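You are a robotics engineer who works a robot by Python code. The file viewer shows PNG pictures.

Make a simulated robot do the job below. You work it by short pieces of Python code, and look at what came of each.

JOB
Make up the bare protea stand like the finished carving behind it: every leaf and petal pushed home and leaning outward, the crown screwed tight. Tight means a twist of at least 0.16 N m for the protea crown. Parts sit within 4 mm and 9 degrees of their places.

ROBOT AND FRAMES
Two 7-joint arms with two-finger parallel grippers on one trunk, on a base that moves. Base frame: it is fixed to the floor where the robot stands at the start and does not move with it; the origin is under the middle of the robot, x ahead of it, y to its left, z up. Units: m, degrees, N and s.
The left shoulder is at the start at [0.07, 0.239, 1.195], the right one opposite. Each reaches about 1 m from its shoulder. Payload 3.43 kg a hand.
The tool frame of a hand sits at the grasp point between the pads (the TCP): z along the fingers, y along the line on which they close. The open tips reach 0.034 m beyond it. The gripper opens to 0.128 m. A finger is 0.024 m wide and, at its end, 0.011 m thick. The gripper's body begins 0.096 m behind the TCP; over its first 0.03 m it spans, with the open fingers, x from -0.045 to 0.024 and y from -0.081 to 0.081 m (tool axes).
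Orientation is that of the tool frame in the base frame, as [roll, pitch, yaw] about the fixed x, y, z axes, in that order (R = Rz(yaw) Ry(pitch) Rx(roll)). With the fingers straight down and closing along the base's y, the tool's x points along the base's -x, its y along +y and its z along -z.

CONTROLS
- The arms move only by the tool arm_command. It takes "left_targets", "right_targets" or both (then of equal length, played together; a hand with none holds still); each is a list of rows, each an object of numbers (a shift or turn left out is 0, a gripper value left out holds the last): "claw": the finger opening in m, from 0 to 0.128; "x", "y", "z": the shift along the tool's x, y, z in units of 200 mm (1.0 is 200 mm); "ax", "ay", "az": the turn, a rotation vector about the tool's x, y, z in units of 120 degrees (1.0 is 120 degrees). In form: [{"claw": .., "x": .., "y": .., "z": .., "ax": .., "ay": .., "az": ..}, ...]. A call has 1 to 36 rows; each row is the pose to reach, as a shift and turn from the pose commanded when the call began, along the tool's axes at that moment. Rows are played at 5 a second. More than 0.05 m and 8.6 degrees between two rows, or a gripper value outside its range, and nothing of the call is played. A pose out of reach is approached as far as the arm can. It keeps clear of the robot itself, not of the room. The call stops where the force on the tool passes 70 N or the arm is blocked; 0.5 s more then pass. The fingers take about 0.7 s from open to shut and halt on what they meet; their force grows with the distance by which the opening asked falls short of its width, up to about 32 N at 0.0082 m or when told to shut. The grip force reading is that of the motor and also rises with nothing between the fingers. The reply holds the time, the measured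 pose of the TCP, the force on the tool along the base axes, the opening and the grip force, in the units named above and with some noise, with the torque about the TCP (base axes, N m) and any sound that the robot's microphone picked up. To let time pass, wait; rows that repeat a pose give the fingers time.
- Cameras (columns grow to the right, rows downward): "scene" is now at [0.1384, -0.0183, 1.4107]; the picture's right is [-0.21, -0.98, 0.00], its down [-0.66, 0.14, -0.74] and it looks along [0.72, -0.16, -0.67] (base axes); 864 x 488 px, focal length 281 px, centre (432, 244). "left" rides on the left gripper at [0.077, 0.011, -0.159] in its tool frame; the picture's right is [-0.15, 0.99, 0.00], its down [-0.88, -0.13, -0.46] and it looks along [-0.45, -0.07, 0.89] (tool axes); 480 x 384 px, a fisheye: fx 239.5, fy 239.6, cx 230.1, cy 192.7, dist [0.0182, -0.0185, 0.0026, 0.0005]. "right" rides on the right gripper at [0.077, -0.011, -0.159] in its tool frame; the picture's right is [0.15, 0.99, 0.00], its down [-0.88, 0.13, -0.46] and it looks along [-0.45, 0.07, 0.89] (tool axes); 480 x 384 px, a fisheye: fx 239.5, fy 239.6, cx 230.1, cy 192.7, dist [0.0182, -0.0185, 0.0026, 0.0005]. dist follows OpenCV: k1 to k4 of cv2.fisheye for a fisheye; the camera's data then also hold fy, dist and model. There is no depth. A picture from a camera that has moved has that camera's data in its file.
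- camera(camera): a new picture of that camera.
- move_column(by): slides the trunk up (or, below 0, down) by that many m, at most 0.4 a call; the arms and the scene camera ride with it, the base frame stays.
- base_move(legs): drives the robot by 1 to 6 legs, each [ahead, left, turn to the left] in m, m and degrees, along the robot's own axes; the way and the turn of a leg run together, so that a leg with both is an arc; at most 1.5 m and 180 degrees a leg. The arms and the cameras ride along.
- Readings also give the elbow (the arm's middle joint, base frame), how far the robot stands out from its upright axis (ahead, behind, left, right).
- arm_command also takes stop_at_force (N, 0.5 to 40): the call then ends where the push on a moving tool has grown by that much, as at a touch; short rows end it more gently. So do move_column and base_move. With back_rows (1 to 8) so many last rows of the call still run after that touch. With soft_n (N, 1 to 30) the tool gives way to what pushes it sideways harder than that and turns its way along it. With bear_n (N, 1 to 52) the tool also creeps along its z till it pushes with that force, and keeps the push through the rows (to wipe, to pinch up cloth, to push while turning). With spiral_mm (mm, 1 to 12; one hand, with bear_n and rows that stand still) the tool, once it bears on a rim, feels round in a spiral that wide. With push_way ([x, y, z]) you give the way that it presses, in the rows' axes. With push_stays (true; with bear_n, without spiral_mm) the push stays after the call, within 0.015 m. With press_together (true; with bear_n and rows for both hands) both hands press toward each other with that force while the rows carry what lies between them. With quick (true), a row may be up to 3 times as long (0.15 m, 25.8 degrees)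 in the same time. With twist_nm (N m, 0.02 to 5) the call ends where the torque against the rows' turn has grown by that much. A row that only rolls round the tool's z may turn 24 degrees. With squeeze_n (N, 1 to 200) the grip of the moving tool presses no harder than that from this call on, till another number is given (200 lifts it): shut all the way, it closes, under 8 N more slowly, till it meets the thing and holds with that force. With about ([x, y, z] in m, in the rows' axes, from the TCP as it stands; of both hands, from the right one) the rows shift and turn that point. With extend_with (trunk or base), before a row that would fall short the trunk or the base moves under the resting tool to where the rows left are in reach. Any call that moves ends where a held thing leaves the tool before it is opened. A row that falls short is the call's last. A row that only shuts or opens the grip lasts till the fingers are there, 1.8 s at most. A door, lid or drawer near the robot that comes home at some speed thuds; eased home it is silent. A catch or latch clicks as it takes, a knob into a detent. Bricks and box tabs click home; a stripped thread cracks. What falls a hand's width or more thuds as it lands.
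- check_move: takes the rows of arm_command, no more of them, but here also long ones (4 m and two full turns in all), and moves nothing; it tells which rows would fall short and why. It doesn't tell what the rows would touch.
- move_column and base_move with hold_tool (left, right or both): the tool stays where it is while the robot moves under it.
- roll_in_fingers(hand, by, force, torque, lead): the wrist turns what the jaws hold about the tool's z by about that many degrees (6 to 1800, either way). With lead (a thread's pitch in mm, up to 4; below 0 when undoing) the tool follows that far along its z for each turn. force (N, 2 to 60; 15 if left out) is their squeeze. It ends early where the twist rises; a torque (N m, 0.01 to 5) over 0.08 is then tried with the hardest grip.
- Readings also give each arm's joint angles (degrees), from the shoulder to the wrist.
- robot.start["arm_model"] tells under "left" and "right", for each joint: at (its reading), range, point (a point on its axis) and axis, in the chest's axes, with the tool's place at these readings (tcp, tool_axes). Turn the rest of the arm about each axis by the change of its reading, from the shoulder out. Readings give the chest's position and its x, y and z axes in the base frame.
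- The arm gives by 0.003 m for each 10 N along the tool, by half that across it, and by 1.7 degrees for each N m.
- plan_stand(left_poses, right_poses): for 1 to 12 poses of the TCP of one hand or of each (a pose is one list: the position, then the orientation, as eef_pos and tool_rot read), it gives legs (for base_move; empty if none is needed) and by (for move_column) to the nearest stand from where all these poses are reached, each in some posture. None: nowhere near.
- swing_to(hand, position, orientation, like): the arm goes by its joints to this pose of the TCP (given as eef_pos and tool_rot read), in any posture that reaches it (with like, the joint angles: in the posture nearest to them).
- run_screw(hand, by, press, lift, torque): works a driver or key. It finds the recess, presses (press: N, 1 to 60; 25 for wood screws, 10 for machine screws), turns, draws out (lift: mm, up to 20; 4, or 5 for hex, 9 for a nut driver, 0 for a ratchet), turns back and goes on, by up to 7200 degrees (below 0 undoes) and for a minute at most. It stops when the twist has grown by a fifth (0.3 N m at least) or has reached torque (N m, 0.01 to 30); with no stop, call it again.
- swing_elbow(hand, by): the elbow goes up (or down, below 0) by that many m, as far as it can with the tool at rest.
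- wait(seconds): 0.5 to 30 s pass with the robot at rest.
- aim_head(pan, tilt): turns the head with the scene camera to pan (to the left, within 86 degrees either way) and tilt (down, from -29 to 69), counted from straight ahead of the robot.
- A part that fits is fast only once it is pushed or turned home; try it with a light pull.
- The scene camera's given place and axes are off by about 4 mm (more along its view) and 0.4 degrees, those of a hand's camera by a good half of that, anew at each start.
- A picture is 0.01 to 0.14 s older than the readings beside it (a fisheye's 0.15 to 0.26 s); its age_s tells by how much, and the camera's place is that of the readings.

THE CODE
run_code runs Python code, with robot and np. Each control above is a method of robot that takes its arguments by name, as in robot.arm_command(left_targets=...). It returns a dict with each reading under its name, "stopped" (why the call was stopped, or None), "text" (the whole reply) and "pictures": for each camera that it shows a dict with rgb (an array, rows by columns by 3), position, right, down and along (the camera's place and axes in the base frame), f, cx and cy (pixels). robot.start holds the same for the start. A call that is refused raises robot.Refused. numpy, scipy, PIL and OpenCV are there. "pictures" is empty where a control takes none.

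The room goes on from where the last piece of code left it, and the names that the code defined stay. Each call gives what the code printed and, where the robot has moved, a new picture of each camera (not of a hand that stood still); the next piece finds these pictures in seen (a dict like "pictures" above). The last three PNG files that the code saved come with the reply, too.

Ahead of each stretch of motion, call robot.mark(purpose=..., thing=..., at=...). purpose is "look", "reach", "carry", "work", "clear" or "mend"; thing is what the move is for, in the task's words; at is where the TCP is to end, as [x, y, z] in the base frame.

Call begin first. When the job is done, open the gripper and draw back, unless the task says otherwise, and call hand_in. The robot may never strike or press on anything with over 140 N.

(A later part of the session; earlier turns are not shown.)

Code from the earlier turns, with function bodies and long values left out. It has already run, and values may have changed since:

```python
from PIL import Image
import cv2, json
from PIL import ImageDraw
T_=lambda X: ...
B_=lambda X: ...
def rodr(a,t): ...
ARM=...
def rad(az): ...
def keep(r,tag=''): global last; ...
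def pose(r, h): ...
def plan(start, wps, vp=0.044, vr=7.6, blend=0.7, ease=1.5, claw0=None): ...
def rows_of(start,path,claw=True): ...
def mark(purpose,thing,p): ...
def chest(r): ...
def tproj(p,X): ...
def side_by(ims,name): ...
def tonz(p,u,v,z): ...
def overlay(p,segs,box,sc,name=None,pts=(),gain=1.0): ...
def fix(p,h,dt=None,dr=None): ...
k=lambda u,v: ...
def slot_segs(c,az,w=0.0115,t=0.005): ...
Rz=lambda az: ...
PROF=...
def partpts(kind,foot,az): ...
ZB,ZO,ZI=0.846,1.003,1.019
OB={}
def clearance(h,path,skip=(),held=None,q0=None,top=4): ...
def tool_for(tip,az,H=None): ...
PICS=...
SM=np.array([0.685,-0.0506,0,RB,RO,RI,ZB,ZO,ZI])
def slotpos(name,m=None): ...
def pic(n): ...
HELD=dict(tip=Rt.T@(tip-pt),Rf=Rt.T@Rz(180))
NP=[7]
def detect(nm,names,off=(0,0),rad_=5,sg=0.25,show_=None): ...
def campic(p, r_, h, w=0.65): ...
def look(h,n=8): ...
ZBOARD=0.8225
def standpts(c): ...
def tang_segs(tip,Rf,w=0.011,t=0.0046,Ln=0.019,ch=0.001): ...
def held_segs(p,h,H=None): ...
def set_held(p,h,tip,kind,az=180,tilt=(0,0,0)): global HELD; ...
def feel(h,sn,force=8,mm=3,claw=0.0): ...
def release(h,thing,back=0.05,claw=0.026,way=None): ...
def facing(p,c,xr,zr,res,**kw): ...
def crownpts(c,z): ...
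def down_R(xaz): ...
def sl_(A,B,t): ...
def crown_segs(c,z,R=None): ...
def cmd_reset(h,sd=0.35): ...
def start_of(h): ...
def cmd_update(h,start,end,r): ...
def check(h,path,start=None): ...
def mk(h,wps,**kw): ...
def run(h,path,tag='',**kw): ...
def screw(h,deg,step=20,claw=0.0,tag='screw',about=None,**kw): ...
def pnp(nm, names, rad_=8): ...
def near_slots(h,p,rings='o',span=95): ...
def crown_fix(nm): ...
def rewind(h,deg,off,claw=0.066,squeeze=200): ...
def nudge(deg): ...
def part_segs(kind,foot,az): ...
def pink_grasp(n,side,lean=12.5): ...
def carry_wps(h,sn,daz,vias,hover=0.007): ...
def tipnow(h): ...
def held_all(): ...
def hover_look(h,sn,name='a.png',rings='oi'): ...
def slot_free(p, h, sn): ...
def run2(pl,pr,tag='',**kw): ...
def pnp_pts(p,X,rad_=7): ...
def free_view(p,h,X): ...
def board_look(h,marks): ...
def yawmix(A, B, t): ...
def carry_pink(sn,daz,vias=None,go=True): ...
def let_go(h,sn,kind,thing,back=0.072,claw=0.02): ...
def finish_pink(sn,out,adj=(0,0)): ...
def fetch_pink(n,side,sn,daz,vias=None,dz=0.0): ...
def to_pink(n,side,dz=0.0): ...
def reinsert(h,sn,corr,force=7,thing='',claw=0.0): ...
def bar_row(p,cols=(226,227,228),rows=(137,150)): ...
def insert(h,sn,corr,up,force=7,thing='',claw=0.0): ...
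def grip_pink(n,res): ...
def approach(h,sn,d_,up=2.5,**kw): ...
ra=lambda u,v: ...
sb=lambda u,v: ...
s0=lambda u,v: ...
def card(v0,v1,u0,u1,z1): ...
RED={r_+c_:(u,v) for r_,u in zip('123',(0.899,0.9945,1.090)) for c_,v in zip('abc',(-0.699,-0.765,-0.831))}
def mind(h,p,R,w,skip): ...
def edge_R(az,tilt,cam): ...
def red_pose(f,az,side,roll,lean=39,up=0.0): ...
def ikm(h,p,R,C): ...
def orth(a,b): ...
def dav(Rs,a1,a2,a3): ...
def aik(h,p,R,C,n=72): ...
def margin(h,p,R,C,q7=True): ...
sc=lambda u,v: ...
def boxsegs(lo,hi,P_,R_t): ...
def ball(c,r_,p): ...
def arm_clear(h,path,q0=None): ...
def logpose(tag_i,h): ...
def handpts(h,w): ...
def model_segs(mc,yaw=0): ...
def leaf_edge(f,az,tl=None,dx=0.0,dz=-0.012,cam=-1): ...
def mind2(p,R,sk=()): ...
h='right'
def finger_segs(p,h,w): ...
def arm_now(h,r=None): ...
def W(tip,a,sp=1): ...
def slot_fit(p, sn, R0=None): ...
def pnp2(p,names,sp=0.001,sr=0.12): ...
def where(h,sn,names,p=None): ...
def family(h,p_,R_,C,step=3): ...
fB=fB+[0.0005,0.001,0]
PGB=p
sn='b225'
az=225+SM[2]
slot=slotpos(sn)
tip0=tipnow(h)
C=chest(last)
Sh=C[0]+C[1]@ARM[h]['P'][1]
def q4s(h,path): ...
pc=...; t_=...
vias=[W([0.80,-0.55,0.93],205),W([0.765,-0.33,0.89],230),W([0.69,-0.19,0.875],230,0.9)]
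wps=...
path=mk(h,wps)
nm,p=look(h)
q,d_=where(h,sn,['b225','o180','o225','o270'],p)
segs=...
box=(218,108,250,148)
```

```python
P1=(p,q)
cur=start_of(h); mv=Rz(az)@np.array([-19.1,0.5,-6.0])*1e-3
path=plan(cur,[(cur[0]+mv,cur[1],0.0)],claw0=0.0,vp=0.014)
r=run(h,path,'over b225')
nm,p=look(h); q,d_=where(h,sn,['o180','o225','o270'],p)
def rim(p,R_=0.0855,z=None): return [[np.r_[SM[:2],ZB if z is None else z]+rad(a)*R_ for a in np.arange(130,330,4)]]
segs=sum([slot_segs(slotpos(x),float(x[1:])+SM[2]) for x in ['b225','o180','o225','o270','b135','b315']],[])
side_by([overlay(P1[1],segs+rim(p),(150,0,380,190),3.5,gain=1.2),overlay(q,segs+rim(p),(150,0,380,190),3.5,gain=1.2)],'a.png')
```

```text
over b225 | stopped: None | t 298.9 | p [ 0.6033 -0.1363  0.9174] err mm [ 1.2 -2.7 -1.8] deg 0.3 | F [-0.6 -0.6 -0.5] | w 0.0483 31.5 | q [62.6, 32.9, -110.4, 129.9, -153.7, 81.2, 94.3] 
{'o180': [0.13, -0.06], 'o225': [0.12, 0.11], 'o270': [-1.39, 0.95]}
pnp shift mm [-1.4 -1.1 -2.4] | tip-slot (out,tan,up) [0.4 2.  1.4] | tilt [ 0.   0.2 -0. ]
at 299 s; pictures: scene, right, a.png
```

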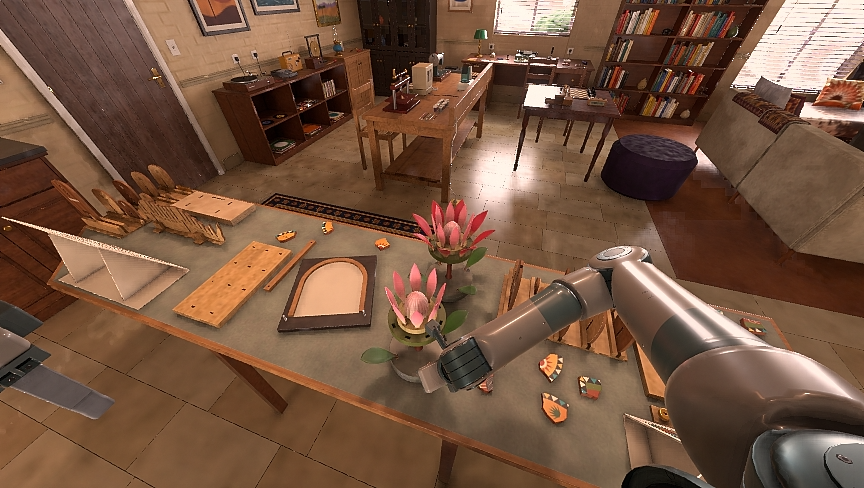

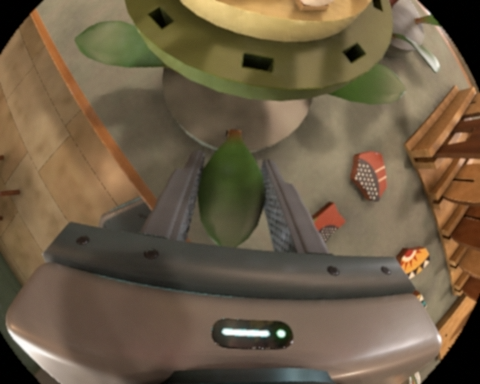

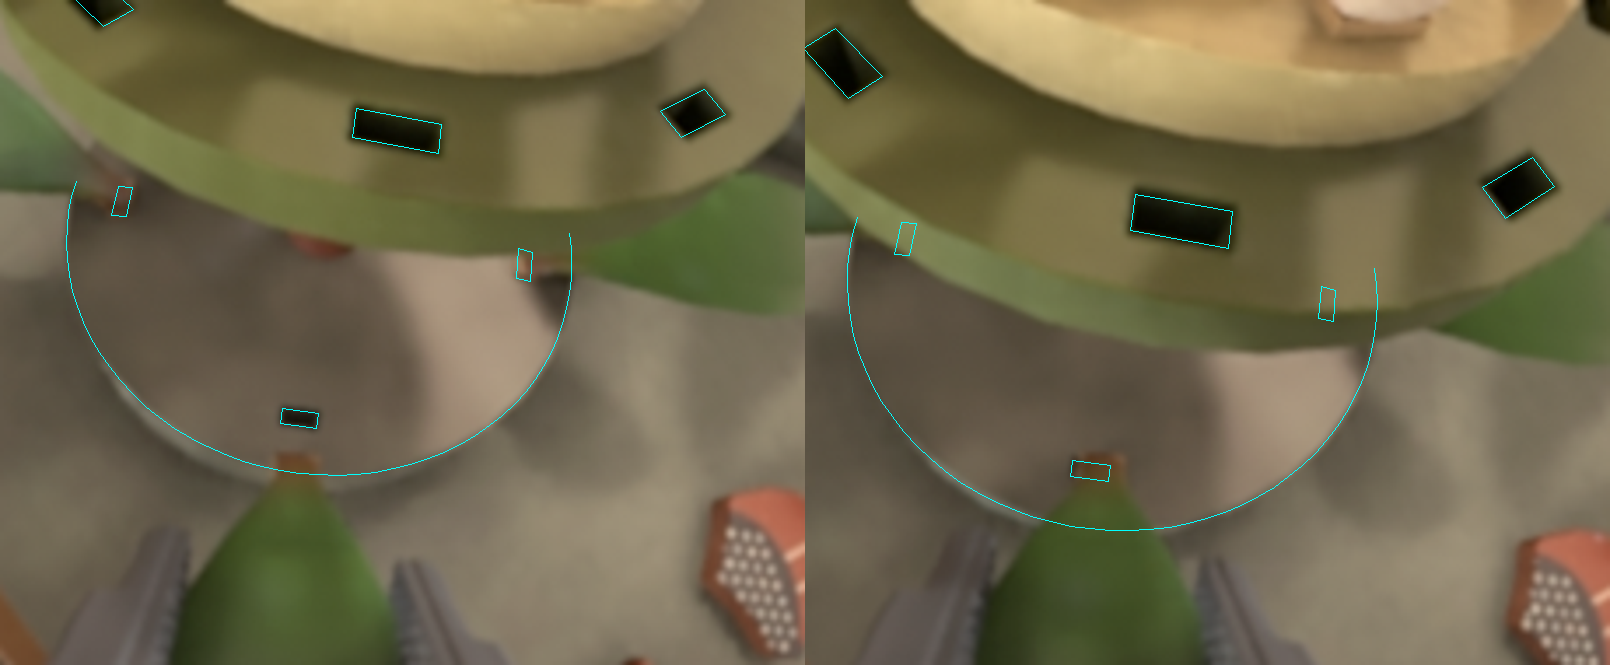

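```python
def rect(p,z,u0,u1,v0,v1,res=0.0005):
    uu,vv=np.meshgrid(np.arange(u0,u1,res),np.arange(v0,v1,res),indexing='ij'); X=np.c_[uu.ravel(),vv.ravel(),np.full(uu.size,z)]
    Q=tproj(p,X).reshape(uu.shape+(2,)).astype(np.float32); return cv2.remap(p['rgb'].astype(np.float32),Q[...,0],Q[...,1],cv2.INTER_CUBIC)
def shift(A,B,res=0.5):
    a=cv2.GaussianBlur(A,(0,0),1.5); b=cv2.GaussianBlur(B,(0,0),1.5); m=12
    c=cv2.matchTemplate(b,a[m:-m,m:-m],cv2.TM_CCOEFF_NORMED); i,j=np.unravel_index(c.argmax(),c.shape)
    f=lambda a_,b_,c_:0.5*(a_-c_)/(a_-2*b_+c_)
    return np.array([i-m+f(*c[i-1:i+2,j]),j-m+f(*c[i,j-1:j+2])])*res,c.max()
import cv2
t1=tonz(P1[1],368,163,0.818); print(t1)
A=rect(P1[1],0.818,t1[0]-0.035,t1[0]+0.035,t1[1]-0.035,t1[1]+0.035); B=rect(q,0.818,t1[0]-0.035,t1[0]+0.035,t1[1]-0.035,t1[1]+0.035)
s_,cm=shift(A,B); print('tile shift (u,v)',s_,cm,'-> out,tan',Rz(az).T@np.r_[s_,0])
sb=slotpos('b135'); c_=tproj(P1[1],sb); bx=(int(c_[0]-24),int(c_[1]-24),int(c_[0]+16),int(c_[1]+16))
sb2=slotpos('b315'); c2_=tproj(P1[1],sb2); bx2=(int(c2_[0]-16),int(c2_[1]-24),int(c2_[0]+24),int(c2_[1]+16))
side_by([overlay(P1[1],[],bx,10,gain=1.5),overlay(P1[1],tang_segs(sb-[0,0,0.017],Rz(135))[1:2]+part_segs('leaf',sb+[0,0,0.002],135+SM[2]),bx,10,gain=1.5),overlay(P1[1],[],bx2,10,gain=1.3),overlay(q,held_segs(q,h)+slot_segs(slot,az),(218,116,250,148),12,gain=1.4)],'a.png')
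```

```text
[ 0.7548 -0.2469  0.818 ]
tile shift (u,v) [0.3046 0.8786] 0.9829419 -> out,tan [-0.8325 -0.4143  0.    ]
at 299 s; pictures: a.png
```

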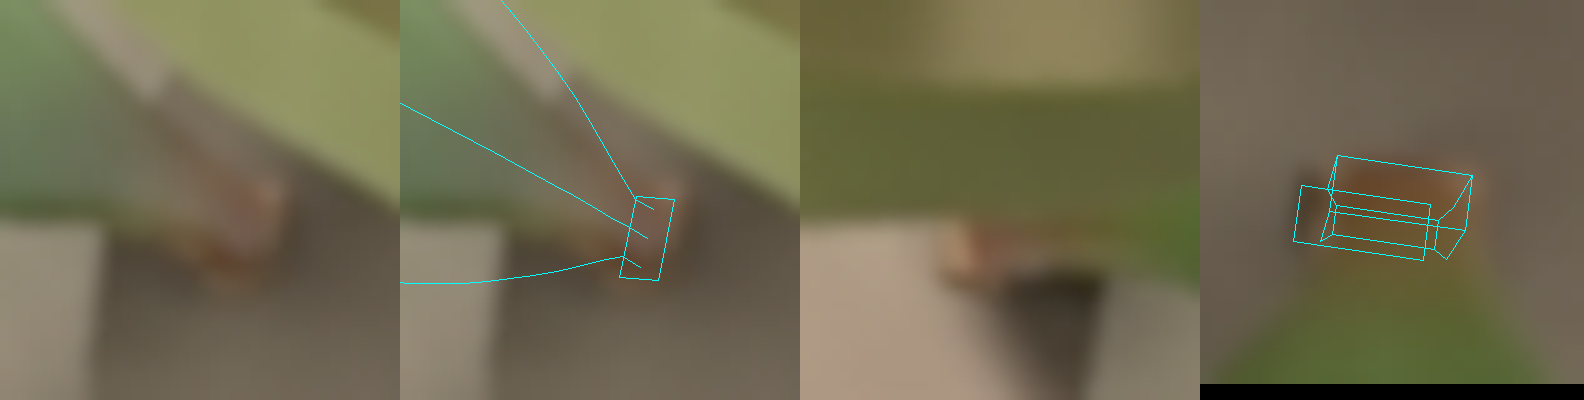

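```python
def insert2(h,sn,corr,up,force=3.5,thing='',extra=4.5):
    az=float(sn[1:])+SM[2]; cur=start_of(h); c_=Rz(az)@np.array([corr[0],corr[1],0])*1e-3; p0=cur[0]+c_
    dzs=[max(-0.3,(up-4)*0.6),max(0.3,up-2.5)]+list(np.arange(up,up+13.1,3.25))+list(np.arange(up+15,up+17+extra+0.01,1.5))
    path=[(p0-[0,0,dz*1e-3],cur[1],0.0) for dz in dzs]
    mark('work',thing+' into its slot',p0-[0,0,up*1e-3+0.017])
    r=robot.arm_command(**{h+'_targets':rows_of(cur,path)},stop_at_force=force); keep(r,'insert '+sn)
    P_,R2=pose(r,h); d_=Rz(az).T@(P_+R2@HELD['tip']-slotpos(sn))
    print('insert',sn,(r['stopped'] or 'no stop')[:30],'of',len(path),'| t',r['time'],'| tip-slot (out,tan,up)',np.round(d_*1000,1),'| went down %.1f of %.1f'%((cur[0]-P_)[2]*1000,up+17),'| F',np.round(Rz(az).T@T_(r[h+'_force']),1),'| w',r[h+'_grip_width'])
    return d_
d_=insert2(h,sn,(-1.1,-2.1),1.4,force=3.5,thing='green leaf')
nm,p=look(h); q,d_=where(h,sn,['o180','o225','o270'],p)
side_by([overlay(q,segs+rim(p),(150,0,380,190),3.5,gain=1.2),overlay(q,held_segs(q,h)+slot_segs(slot,az),(218,116,250,148),14,gain=1.4)],'a.png')
```

```text
insert b225 stopped in row 6 (right hand): of 12 | t 300.7 | tip-slot (out,tan,up) [-1.2 -0.7 -0.7] | went down 5.1 of 18.4 | F [ 0.   0.3 -0.2] | w 0.0483
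{'o180': [0.43, -0.02], 'o225': [-0.09, -0.03], 'o270': [-1.21, 0.63]}
pnp shift mm [-0.7 -0.3 -3. ] | tip-slot (out,tan,up) [-1.1 -0.9 -4.1] | tilt [0.  0.1 0.1]
at 301 s; pictures: scene, right, a.png
```

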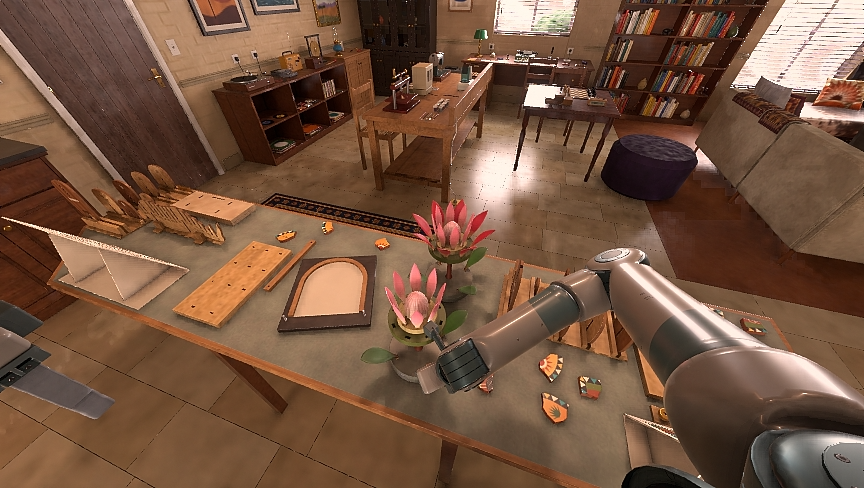

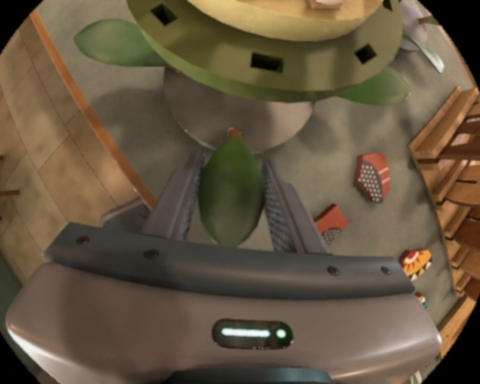

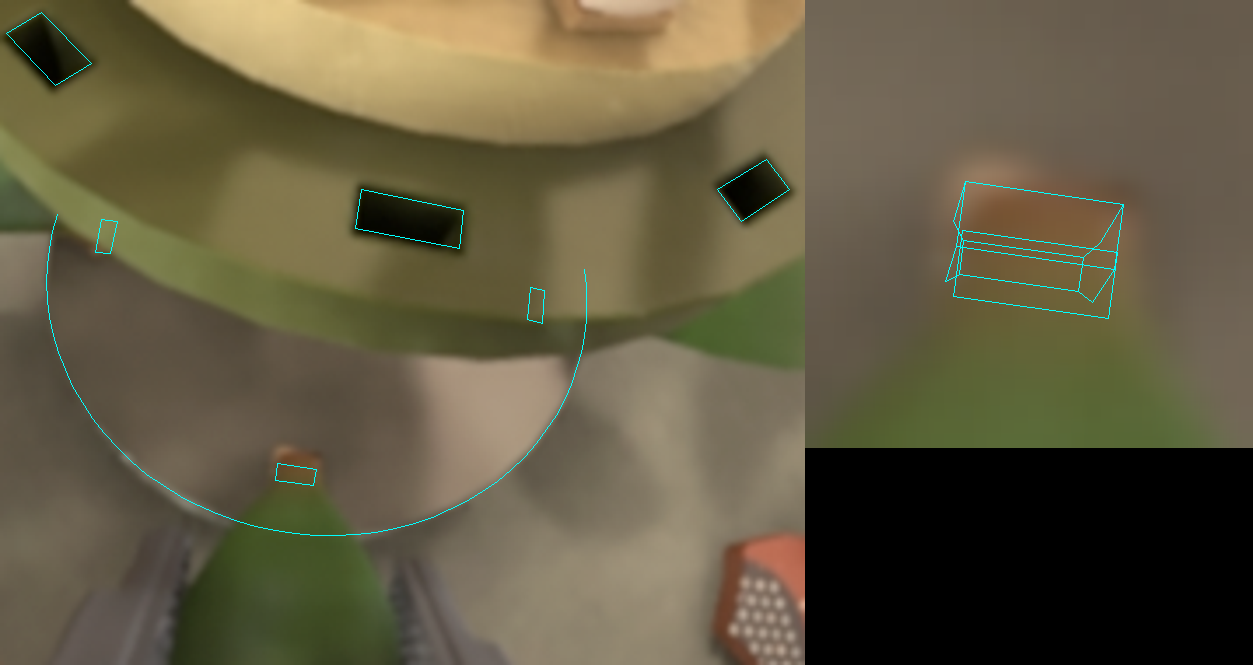

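```python
B=rect(q,0.818,t1[0]-0.035,t1[0]+0.035,t1[1]-0.035,t1[1]+0.035)
s_,cm=shift(A,B); print('tile shift (u,v)',s_,cm,'-> out,tan',Rz(az).T@np.r_[s_,0])
pprev=fix(*PICS['R%d'%(NP[0]-1)][:2])
box=(218,116,250,148)
side_by([overlay(x,held_segs(x,h)[1:2],box,12,gain=1.5) for x in (PGB,P1[0],pprev,p)],'a.png')
side_by([overlay(x,[],(185,120,280,255),4,gain=1.4) for x in (P1[0],pprev,p)],'b.png')
for x in (P1[0],pprev,p):
    g=x['rgb'].astype(float); rg=(g[...,0]-g[...,2])[122:140,231:238].mean(1); print(np.round(rg))
```

```text
tile shift (u,v) [0.04   1.4022] 0.9844395 -> out,tan [-1.01   -0.9735  0.    ]
[21. 25. 27. 28. 28. 29. 33. 40. 48. 55. 57. 56. 54. 52. 50. 48. 46. 43.]
[25. 25. 25. 24. 24. 25. 29. 35. 44. 50. 52. 52. 50. 49. 47. 45. 43. 41.]
[25. 25. 25. 26. 29. 35. 44. 53. 58. 59. 58. 56. 55. 52. 49. 46. 43. 41.]
at 301 s; pictures: a.png, b.png
```

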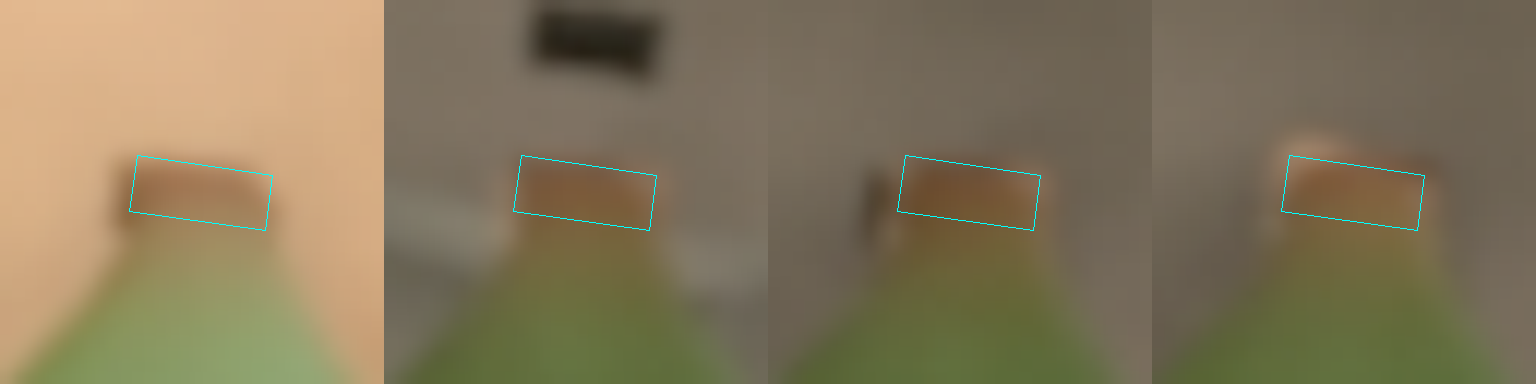

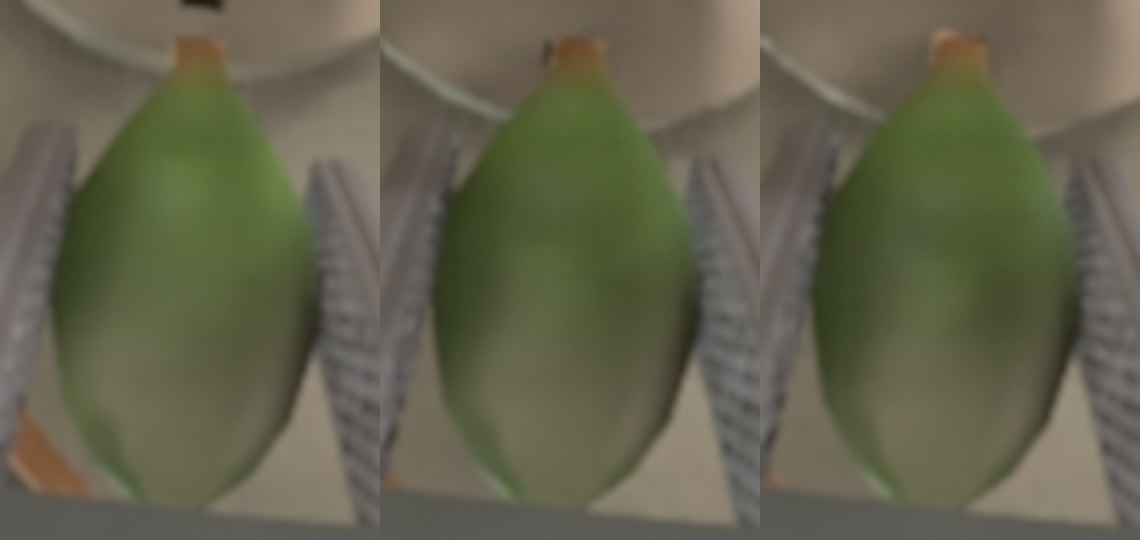

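```python
def pivot_held(deg,out=0.052,up=0.072):
    # the part turns about the line between the pads; positive: the tenon goes inward and up
    Rf=HELD['Rf']; c=HELD['tip']+Rf@np.array([out,0,up]); D=Rf@rodr(np.array([0,1.,0]),np.radians(deg))@Rf.T
    HELD['tip']=c+D@(HELD['tip']-c); HELD['pts']=(HELD['pts']-c)@D.T+c; HELD['Rf']=D@Rf
old=HELD['tip'].copy(); pivot_held(1.56); print(HELD['Rf'].T@(HELD['tip']-old)*1000)
q,d_=where(h,sn,['o180','o225','o270'],p)
side_by([overlay(p,held_segs(p,h)[1:2],box,12,gain=1.5)],'a.png')
cur=start_of(h); F=Rz(az); tipc=cur[0]+cur[1]@HELD['tip']
want=np.array([-0.3,-0.6,1.0])     # in the picture-based frame, which reads about 1 mm inward here
mv=F@(want-d_)*1e-3; Rn=Rz(az)@HELD['Rf'].T; Rn=F@rodr(np.array([0,1.,0]),np.radians(-1.56))@F.T@cur[1]
pn=tipc+mv-Rn@HELD['tip']; print(np.round(F.T@mv*1000,1),np.round(F.T@(pn-cur[0])*1000,1))
path=[(cur[0]+[0,0,0.003],cur[1],0.0),((cur[0]+pn)/2+[0,0,0.0025],sl_(cur[1],Rn,0.5),0.0),(pn,Rn,0.0)]
print(clearance(h,[(a,b,0.049) for a,b,c in path],top=3))
mark('mend','green leaf into its slot',pn)
r=run(h,path,'re-centre')
nm,p=look(h); q,d_=where(h,sn,['o180','o225','o270'],p)
B=rect(q,0.818,t1[0]-0.035,t1[0]+0.035,t1[1]-0.035,t1[1]+0.035)
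s_,cm=shift(A,B); print('tile shift (u,v)',s_,cm,'-> out,tan',Rz(az).T@np.r_[s_,0])
side_by([overlay(q,segs+rim(p),(150,0,380,190),3.5,gain=1.2),overlay(q,[],box,14,gain=1.4),overlay(q,held_segs(q,h)+slot_segs(slot,az),box,14,gain=1.4)],'a.png')
```

```text
[-1.9794 -0.      1.389 ]
{'o180': [0.43, -0.02], 'o225': [-0.09, -0.03], 'o270': [-1.21, 0.63]}
pnp shift mm [-0.7 -0.3 -3. ] | tip-slot (out,tan,up) [-3.1 -0.9 -2.7] | tilt [0.  1.7 0.1]
[2.8 0.3 3.7] [0.8 0.3 5. ]
i202.5-cam 12@3 | i247.5-cam 14@3 | i157.5-cam 44@3
re-centre | stopped: None | t 301.7 | p [ 0.6018 -0.1333  0.9164] err mm [ 0.8  1.2 -0.9] deg 0.2 | F [-0.  -0.2 -0.3] | w 0.0483 31.9 | q [62.7, 32.5, -109.6, 129.4, -151.4, 81.1, 93.5] 
{'o180': [0.12, -0.26], 'o225': [0.05, 0.22], 'o270': [-1.18, 1.05]}
pnp shift mm [-1.6 -1.1 -2. ] | tip-slot (out,tan,up) [ 0.1 -0.8  1.4] | tilt [-0.   0.2  0. ]
tile shift (u,v) [-0.5552  0.4624] 0.9856908 -> out,tan [ 0.0729 -0.7188  0.    ]
at 302 s; pictures: scene, right, a.png
```

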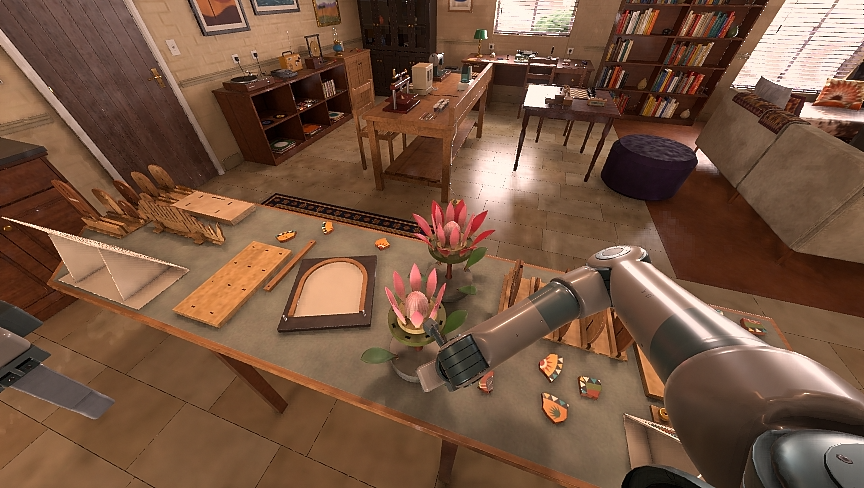

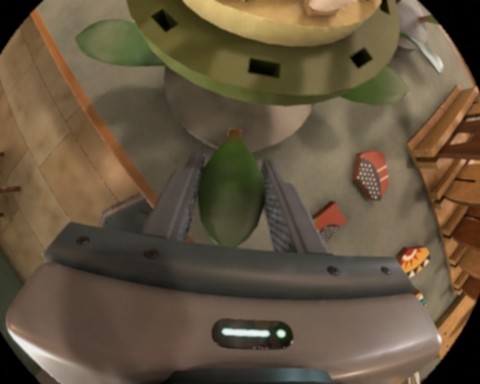

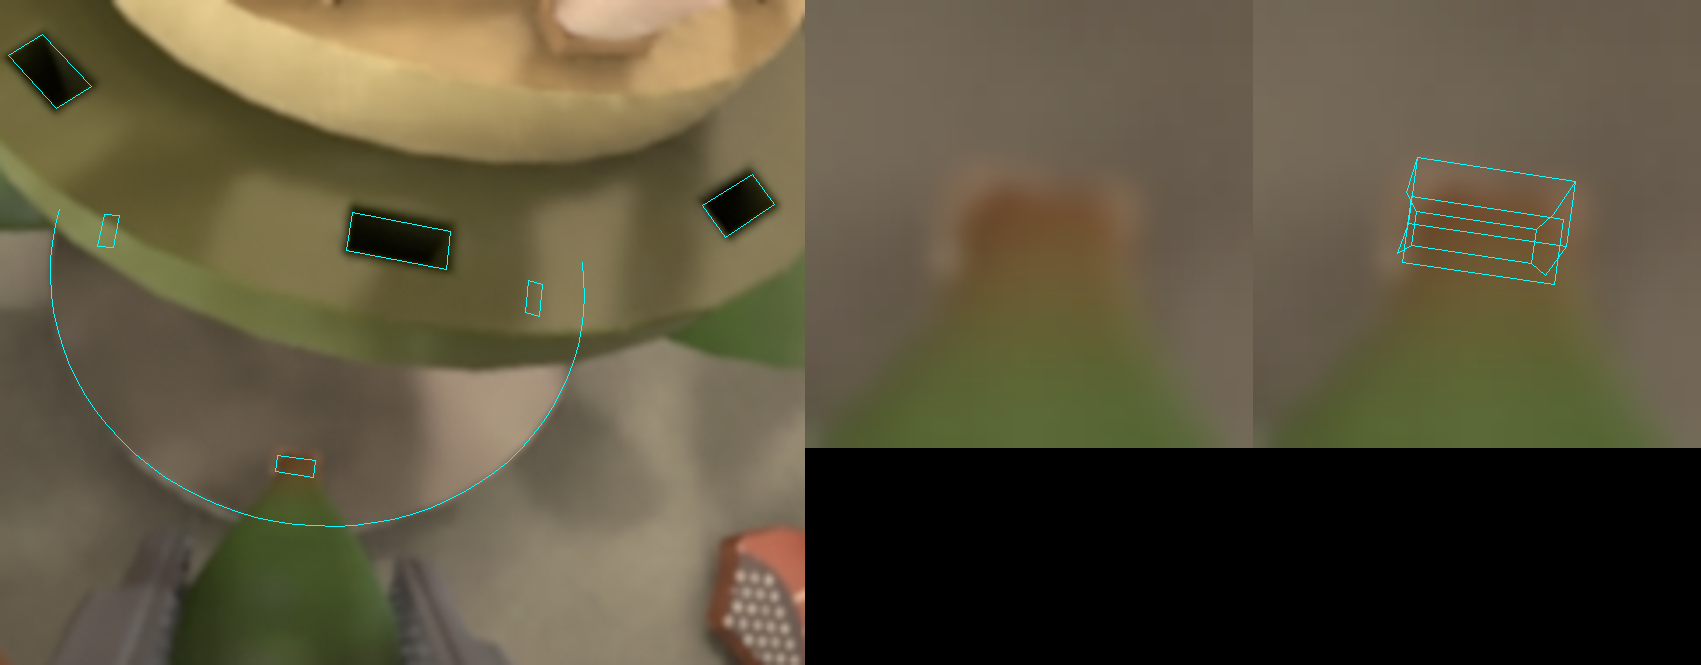

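```python
def edge_row(x,c0=231,c1=238,r0=122,r1=140):
    g=x['rgb'].astype(float); rg=((g[...,0]-g[...,2])/(g.sum(2)/3))[r0:r1,c0:c1].mean(1); lo=rg[:3].mean(); hi=rg.max(); i=np.argmax(rg>(lo+hi)/2)
    return round(r0+i-1+((lo+hi)/2-rg[i-1])/(rg[i]-rg[i-1]),2)
for k in range(NP[0]-3,NP[0]+1): print(k,edge_row(PICS['R%d'%k][0]))
side_by([overlay(fix(*PICS['R%d'%k][:2]),[],(185,205,280,255),4,gain=1.4) for k in range(NP[0]-3,NP[0]+1)],'a.png')
for k in range(NP[0]-3,NP[0]+1):
    g=PICS['R%d'%k][0]['rgb'].astype(float); gr=(g[...,1]-(g[...,0]+g[...,2])/2)/(g.sum(2)/3); print(k,np.round(gr[132:150,231:237].mean(1)*100))
```

```text
code143:2: RuntimeWarning: invalid value encountered in divide
  g=x['rgb'].astype(float); rg=((g[...,0]-g[...,2])/(g.sum(2)/3))[r0:r1,c0:c1].mean(1); lo=rg[:3].mean(); hi=rg.max(); i=np.argmax(rg>(lo+hi)/2)
91 129.29
92 129.3
93 128.52
94 128.91
code143:7: RuntimeWarning: invalid value encountered in divide
  g=PICS['R%d'%k][0]['rgb'].astype(float); gr=(g[...,1]-(g[...,0]+g[...,2])/2)/(g.sum(2)/3); print(k,np.round(gr[132:150,231:237].mean(1)*100))
91 [-4.  0.  5.  9. 14. 19. 25. 29. 34. 38. 42. 45. 47. 49. 51. 52. 54. 55.]
92 [-5. -0.  5.  9. 14. 19. 23. 28. 33. 37. 42. 45. 48. 50. 52. 54. 55. 57.]
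93 [-2.  3.  7. 11. 16. 20. 25. 30. 34. 38. 41. 45. 48. 49. 51. 53. 54. 56.]
94 [-2.  3.  7. 11. 16. 21. 26. 30. 35. 39. 43. 46. 49. 50. 52. 54. 54. 56.]
at 302 s; pictures: a.png
```

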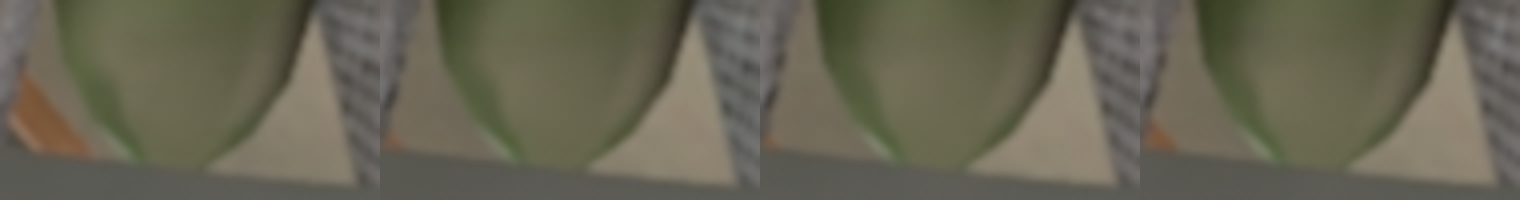

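```python
pivot_held(-1.1)
def rimprof(q,azs,rs):
    X=np.array([[np.r_[SM[:2],ZB]+rad(a)*r_ for r_ in rs] for a in azs]); Q=tproj(q,X.reshape(-1,3)).reshape(len(azs),len(rs),2).astype(np.float32)
    return cv2.remap(q['rgb'].astype(np.float32),Q[...,0],Q[...,1],cv2.INTER_CUBIC)
azs=np.arange(140,312,1.0); rs=np.arange(0.074,0.098,0.0002)
ims=[]; QS={}
for k in range(NP[0]-3,NP[0]+1):
    x=fix(*PICS['R%d'%k][:2]); QS[k]=P1[1] if k==NP[0]-3 else pnp2(x,['o180','o225','o270'])[0]
    I=rimprof(QS[k],azs,rs); ims.append(Image.fromarray(np.clip(I*1.6,0,255).astype(np.uint8)).resize((360,860),Image.BICUBIC))
    d_=ImageDraw.Draw(ims[-1]); d_.line([(0.0115/0.024*360,0),(0.0115/0.024*360,860)],fill=(0,255,255))
side_by(ims,'a.png')
```

```text
at 302 s; pictures: a.png
```

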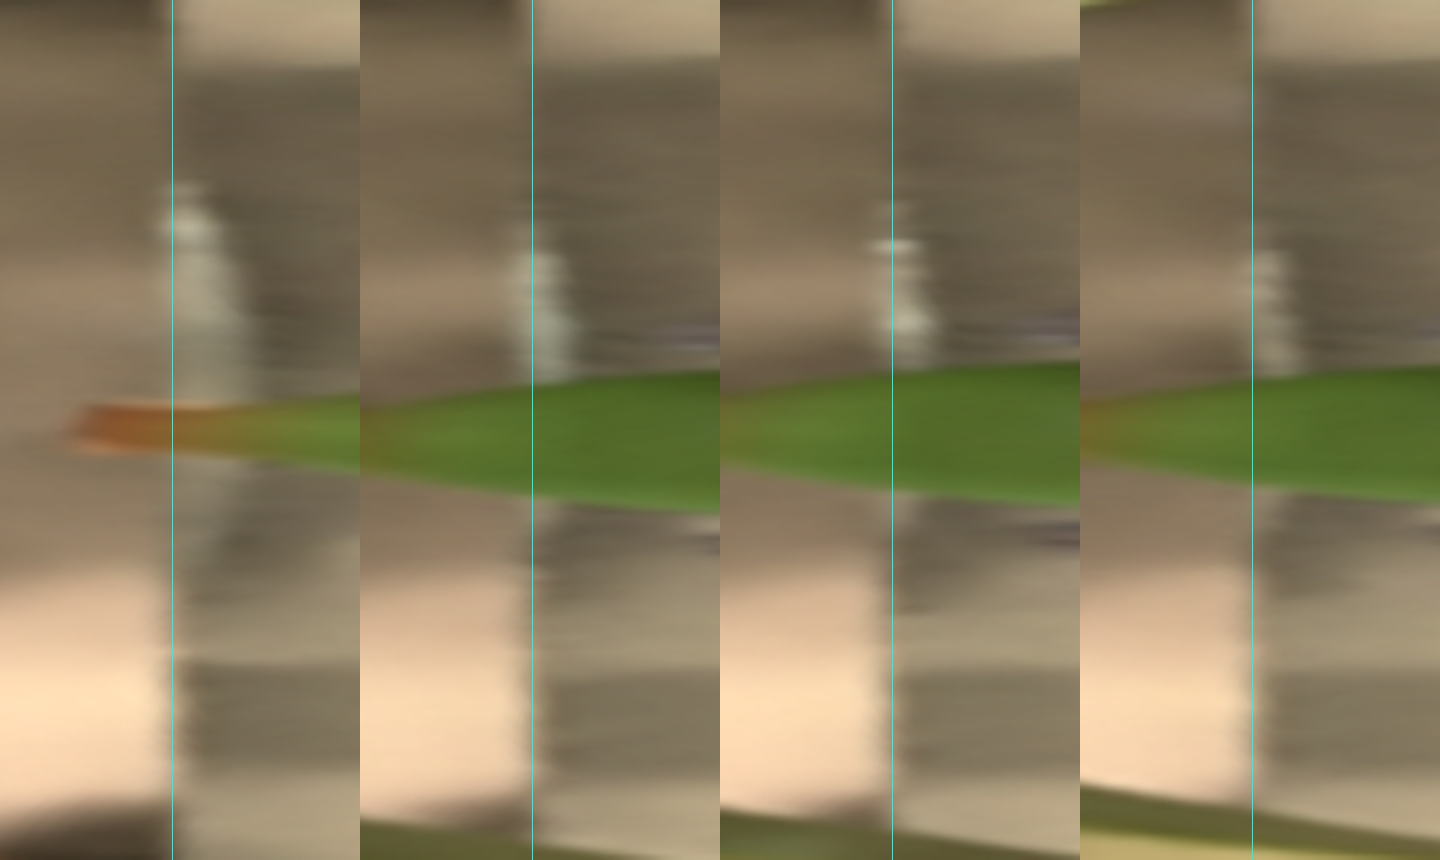

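```python
d_=insert2(h,sn,(-0.55,0.7),0.6,force=3.5,thing='green leaf')
nm,p=look(h); q,d_=where(h,sn,['o180','o225','o270'],p)
side_by([overlay(q,segs+rim(p),(150,0,380,190),3.5,gain=1.2),overlay(q,held_segs(q,h)+slot_segs(slot,az),(218,116,250,148),14,gain=1.4)],'a.png')
g=p['rgb'].astype(float)+1e-6; gr=(g[...,1]-(g[...,0]+g[...,2])/2)/(g.sum(2)/3); print(np.round(gr[132:150,231:237].mean(1)*100))
```

```text
insert b225 stopped in row 12 (right hand) of 12 | t 304.8 | tip-slot (out,tan,up) [ -0.1   0.5 -14. ] | went down 16.4 of 17.6 | F [ 1.   0.1 -0.8] | w 0.0483
{'o225': [-2.01, 3.53], 'o270': [0.15, -0.13]}
pnp shift mm [-1.2 -0.8 -0.3] | tip-slot (out,tan,up) [  0.9   0.6 -15.2] | tilt [ 0.  -1.   0.1]
[ 7. 11. 16. 21. 25. 31. 35. 40. 44. 47. 49. 52. 53. 54. 56. 57. 59. 60.]
at 305 s; pictures: scene, right, a.png
```

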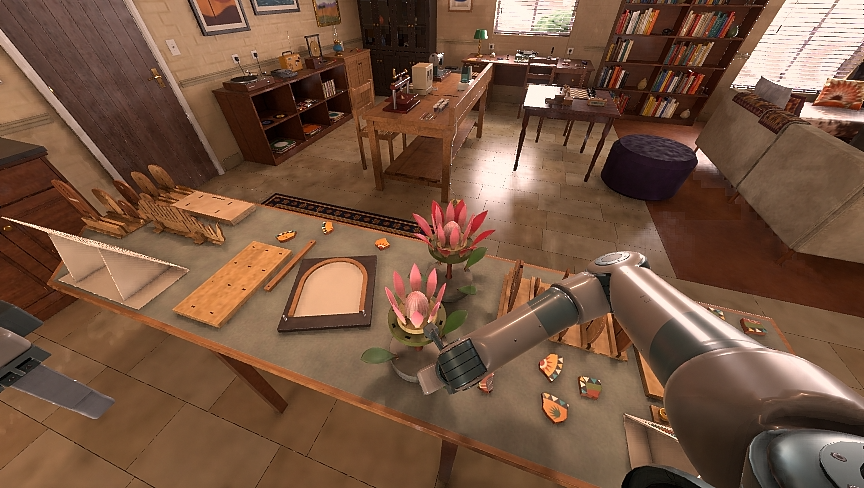

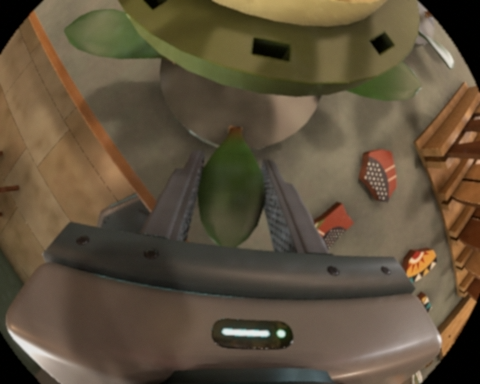

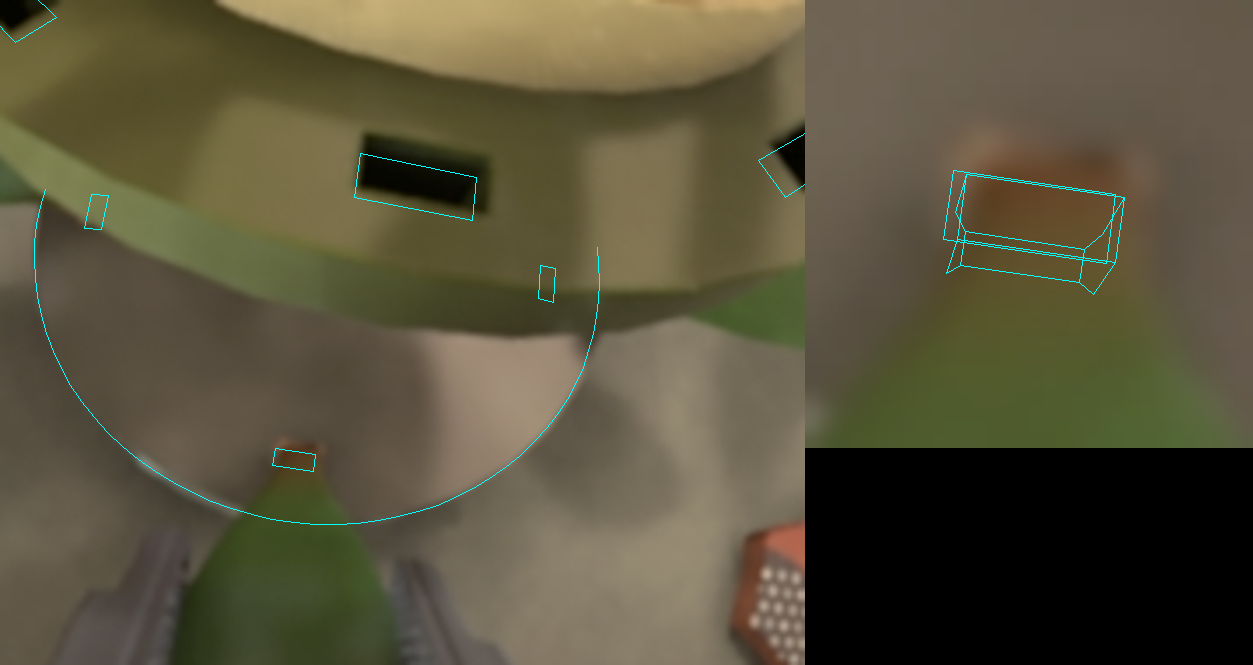

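```python
def pre(p,shift_mm):   # start the fit from an earlier correction
    q=dict(p); q['position']=B_(T_(p['position'])+np.array(shift_mm)*1e-3); return q
q,d_=where(h,sn,['o180','o225','o270'],pre(p,[-1.3,-0.9,-2.5]))
side_by([overlay(q,segs+rim(p),(150,0,400,190),3.5,gain=1.2),overlay(q,held_segs(q,h)+slot_segs(slot,az),(218,116,250,148),14,gain=1.4)],'a.png')
print(PROF['red']); print(RED)
```

```text
{'o225': [0.15, -0.36], 'o270': [-0.31, 0.35]}
pnp shift mm [-0.3  0.2 -0.9] | tip-slot (out,tan,up) [  1.1   0.2 -18.3] | tilt [-0.  -1.   0.1]
(array([[0.   , 0.   ],
       [0.009, 0.022],
       [0.02 , 0.042],
       [0.033, 0.06 ],
       [0.05 , 0.077],
       [0.07 , 0.092]]), 0.04)
{'1b': (0.899, -0.765), '1c': (0.899, -0.831), '2a': (0.9945, -0.699), '2b': (0.9945, -0.765), '2c': (0.9945, -0.831), '3a': (1.09, -0.699), '3b': (1.09, -0.765), '3c': (1.09, -0.831)}
at 305 s; pictures: a.png
```

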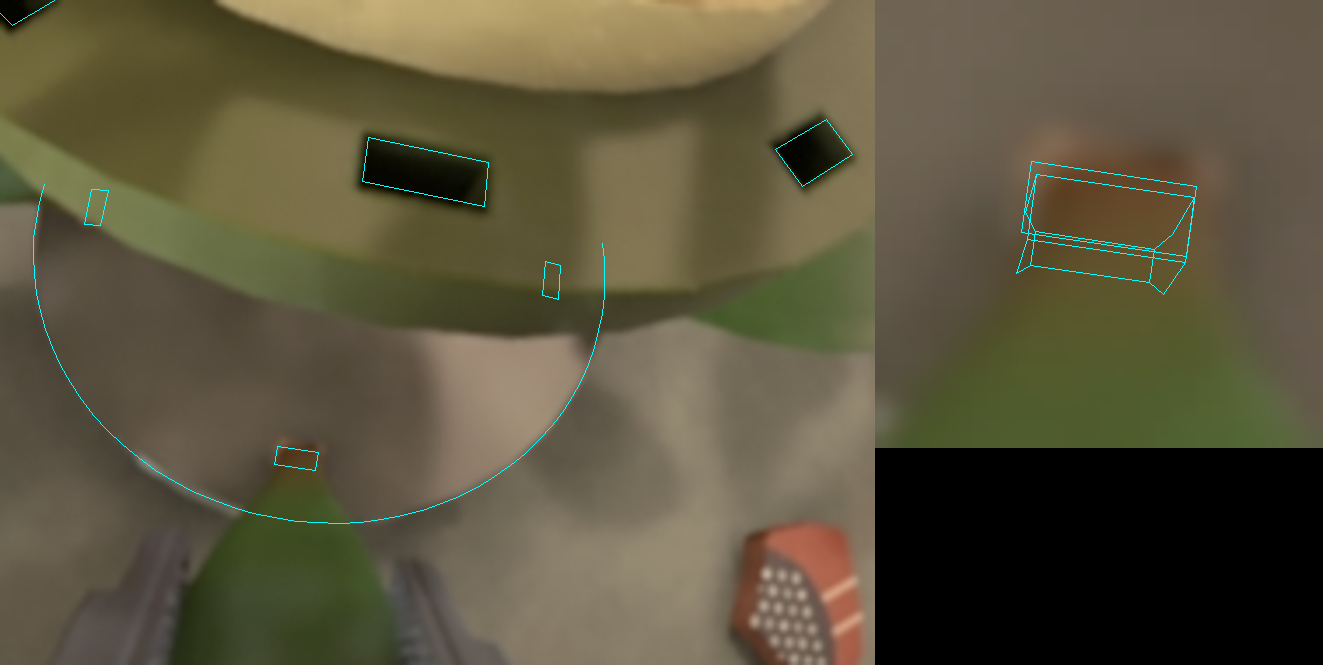

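```python
OB['b225']=partpts('leaf',slot+[0,0,0.002],az)
def red_edge(f,az,tl,dx=0.0,dz=0.0,cam=-1): R=edge_R(az,tl,cam); return np.array(f)+rad(az)*0.027+[0,0,0.054]+R[:,2]*dz+R[:,0]*dx,R
C=chest(last); OS=['o%d'%a for a in range(0,360,45)]
ORD=['1b','1c','2a','2b','2c','3a','3b','3c']
def table(fn,params,w):
    print('petal/slot',params)
    for i,k in enumerate(ORD):
        f=np.r_[RED[k],ZBOARD]; row=[]
        for pa in params:
            p_,R_=fn(f,180,pa); m=margin(h,p_,R_,C,False)[0]; d_,n=mind(h,p_,R_,w,['r'+x for x in ORD[:i+1]]); row.append('%4d/%2.0f%s'%(m,d_*1000,n[:3].ljust(3)))
        print(k.ljust(5),' '.join(row))
    for s_ in OS:
        a=float(s_[1:])+SM[2]; row=[]
        for pa in params:
            p_,R_=fn(slotpos(s_),a,pa); m=min(margin(h,p_,R_,C,False)[0],margin(h,p_+[0,0,0.035],R_,C,False)[0]); d_,n=min(mind(h,p_,R_,w,()),mind(h,p_+[0,0,0.025],R_,w,())); row.append('%4d/%2.0f%s'%(m,d_*1000,n[:3].ljust(3)))
        print(s_.ljust(5),' '.join(row))
table(lambda f,a,t:red_edge(f,a,t),[0,5,10,15,20,25,30,35,40],0.048)
table(lambda f,a,t:red_pose(f,a,-1,t),[-45,-30,-15,0,15,30,45],0.02)
table(lambda f,a,t:red_pose(f,a,1,t),[-45,-30,-15,0,15,30,45],0.02)
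```

```text
petal/slot [0, 5, 10, 15, 20, 25, 30, 35, 40]
1b      64/ 4r1c   63/ 4r1c   58/ 4r1c   56/ 4r1c   44/ 4r1c   46/ 4r1c   46/ 4r1c   55/ 4r1c   49/ 4r1c
1c      54/20boa   59/19boa   60/18boa   58/18boa   45/18boa   46/18boa   48/19boa   56/19boa   52/20boa
2a      49/ 4r2b   55/ 4r2b   61/ 4r2b   66/ 3rac   70/ 2rac   68/ 1rac   66/ 1rac   64/ 1rac   62/ 1rac
2b      35/ 4r2c   44/ 4r2c   51/ 4r2c   56/ 4r2c   60/ 4r2c   64/ 4r2c   66/ 4r2c   64/ 4r2c   65/ 4r2c
2c     -10/20boa   21/19boa   34/18boa   42/18boa   47/18boa   52/18boa   55/19boa   57/19boa   59/20boa
3a     -33/ 4r3b  -16/ 4r3b   12/ 4r3b   31/ 3rac   40/ 1rac   46/ 1rac   51/ 1rac   54/ 1rac   57/ 1rac
3b     -57/ 4r3c  -40/ 4r3c  -24/ 4r3c   -9/ 4r3c   19/ 4r3c   31/ 4r3c   38/ 4r3c   43/ 4r3c   46/ 4r3c
3c     -86/20boa  -70/19boa  -54/18boa  -40/18boa  -26/18boa  -15/18boa   -5/19boa   18/19boa   26/20boa
o0      38/15i33   38/18i33   39/20i22   38/22i22   37/19i22   36/17i22   34/14i22   31/12i33   28/ 9i33
o45     39/15i22   38/18i22   35/20i67   32/22i67   29/19i67   25/17i67   22/14i67   16/12i22    9/ 9i22
o90     36/15i67   33/18i67   30/20i11   26/22i11   23/19i11   20/17i11   17/14i11   13/12i67    9/ 9i67
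o135    36/15i11   33/18i11   30/20i15   27/22i15   24/19i15   21/17i15   18/14i15   15/12i11   12/ 9i11
o180    25/15i15   23/18i15   21/20i20   20/22i20   19/19i20   18/17i20   17/14i20   17/12i15   17/ 9i15
o225    18/15i20   14/18i20   11/20i24    8/22i24    5/19i24    2/17i24    0/14i24  -12/12i20  -21/ 9i20
o270    22/15i24   20/18i24   18/20i29   15/22i29   14/19i29   12/17i29   11/14i29   10/12i24   10/ 9i24
o315    35/15i29   35/18i29   36/20i33   37/22i33   38/19i33   39/17i33   40/14i33   42/12i29   44/ 9i29
petal/slot [-45, -30, -15, 0, 15, 30, 45]
1b      36/ 4r1c   48/20r1c   50/31boa   50/33boa   44/31boa   43/28r1c   43/ 4rac
1c     -23/30boa   46/30boa   45/31boa   53/33boa   50/31boa   49/30boa   48/10rac
2a      25/ 4r2b   57/20r2b   61/31boa   57/ 3rac   53/ 2rac   51/ 1rac   42/ 1rac
2b     -31/ 4r2c   41/20r2c   63/31boa   60/33boa   59/11rac   59/ 1rac   47/ 2rac
2c     -74/30boa  -10/30boa   48/31boa   60/33boa   61/31boa   65/14rac   52/ 1rac
3a     -55/ 4r3b   20/20r3b   51/31boa   64/ 3rac   69/ 1rac   58/ 1rac   49/ 1rac
3b     -92/ 4r3c  -31/20r3c   35/31boa   54/33boa   61/11rac   61/ 1rac   52/ 2rac
3c    -133/30boa  -71/30boa  -15/31boa   39/33boa   51/31boa   53/14rac   45/ 1rac
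o0     -27/ 1mod   -1/ 1mod   14/ 1mod   28/ 1mod   39/ 1mod   50/ 2mod   53/ 1mod
o45     -2/ 9i22    0/10i22    0/ 8i67    5/ 8i67   10/ 8i22   16/ 1mod   22/ 1mod
o90      4/ 9i67    7/10i67    7/ 8i11    7/ 8i11    5/ 8i67  -11/10i11  -29/ 9i11
o135     9/ 9i11   11/10i11   11/ 8i15   11/ 8i15    9/ 8i11    5/10i15   -1/ 9i15
o180   -25/ 9i15   -8/10i15    5/ 8i20   16/ 8i20   12/ 8i15    9/10i20    4/ 9i20
o225     7/ 9i20   -5/10i20  -38/ 8i24  -42/ 8i24  -16/ 8i20    5/10i24    8/ 9i24
o270    45/ 9i24   31/10i24   19/ 8i29    8/ 8i29   -2/ 8i24  -33/10i29  -32/ 9i29
o315    12/ 1mod   27/ 0mod   40/ 3mod   44/ 8i33   32/ 8i29   21/10i33   14/ 9i33
petal/slot [-45, -30, -15, 0, 15, 30, 45]
1b      36/ 4r1c   48/20r1c   50/31boa   50/33boa   44/31boa   43/28r1c   43/ 5rac
1c     -23/30boa   46/30boa   45/31boa   53/33boa   50/31boa   49/30boa   48/30boa
2a      25/ 4r2b   57/20r2b   61/31boa   57/29rac   53/ 1rac   51/ 1rac   42/ 1rac
2b     -31/ 4r2c   41/20r2c   63/31boa   60/33boa   59/31boa   59/12rac   47/ 1rac
2c     -74/30boa  -10/30boa   48/31boa   60/33boa   61/31boa   65/30boa   52/ 3rac
3a     -55/ 4r3b   20/20r3b   51/31boa   64/27rac   69/ 1rac   58/ 1rac   49/ 1rac
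3b     -92/ 4r3c  -31/20r3c   35/31boa   54/33boa   61/31boa   61/11rac   52/ 1rac
3c    -133/30boa  -71/30boa  -15/31boa   39/33boa   51/31boa   53/30boa   45/ 3rac
o0     -27/ 2mod   -1/ 1mod   14/ 1mod   28/ 1mod   39/ 1mod   50/ 2mod   53/ 1mod
o45     -2/ 9i22    0/10i22    0/ 8i67    5/ 8i67   10/ 8i22   16/ 0mod   22/ 1mod
o90      4/ 9i67    7/10i67    7/ 8i11    7/ 8i11    5/ 8i67  -11/10i11  -30/ 9i11
o135     9/ 9i11   11/10i11   11/ 8i15   11/ 8i15    9/ 8i11    5/10i15   -1/ 9i15
o180   -25/ 9i15   -8/10i15    5/ 8i20   16/ 8i20   12/ 8i15    9/10i20    4/ 9i20
o225     7/ 9i20   -5/10i20  -38/ 8i24  -42/ 8i24  -16/ 8i20    5/10i24    8/ 9i24
o270    45/ 9i24   31/10i24   19/ 8i29    8/ 8i29   -3/ 8i24  -33/10i29  -32/ 9i29
o315    12/ 0mod   27/ 1mod   40/ 8i33   44/ 8i33   32/ 8i29   21/10i33   14/ 9i33
at 305 s; pictures: none, as the robot has not moved
```

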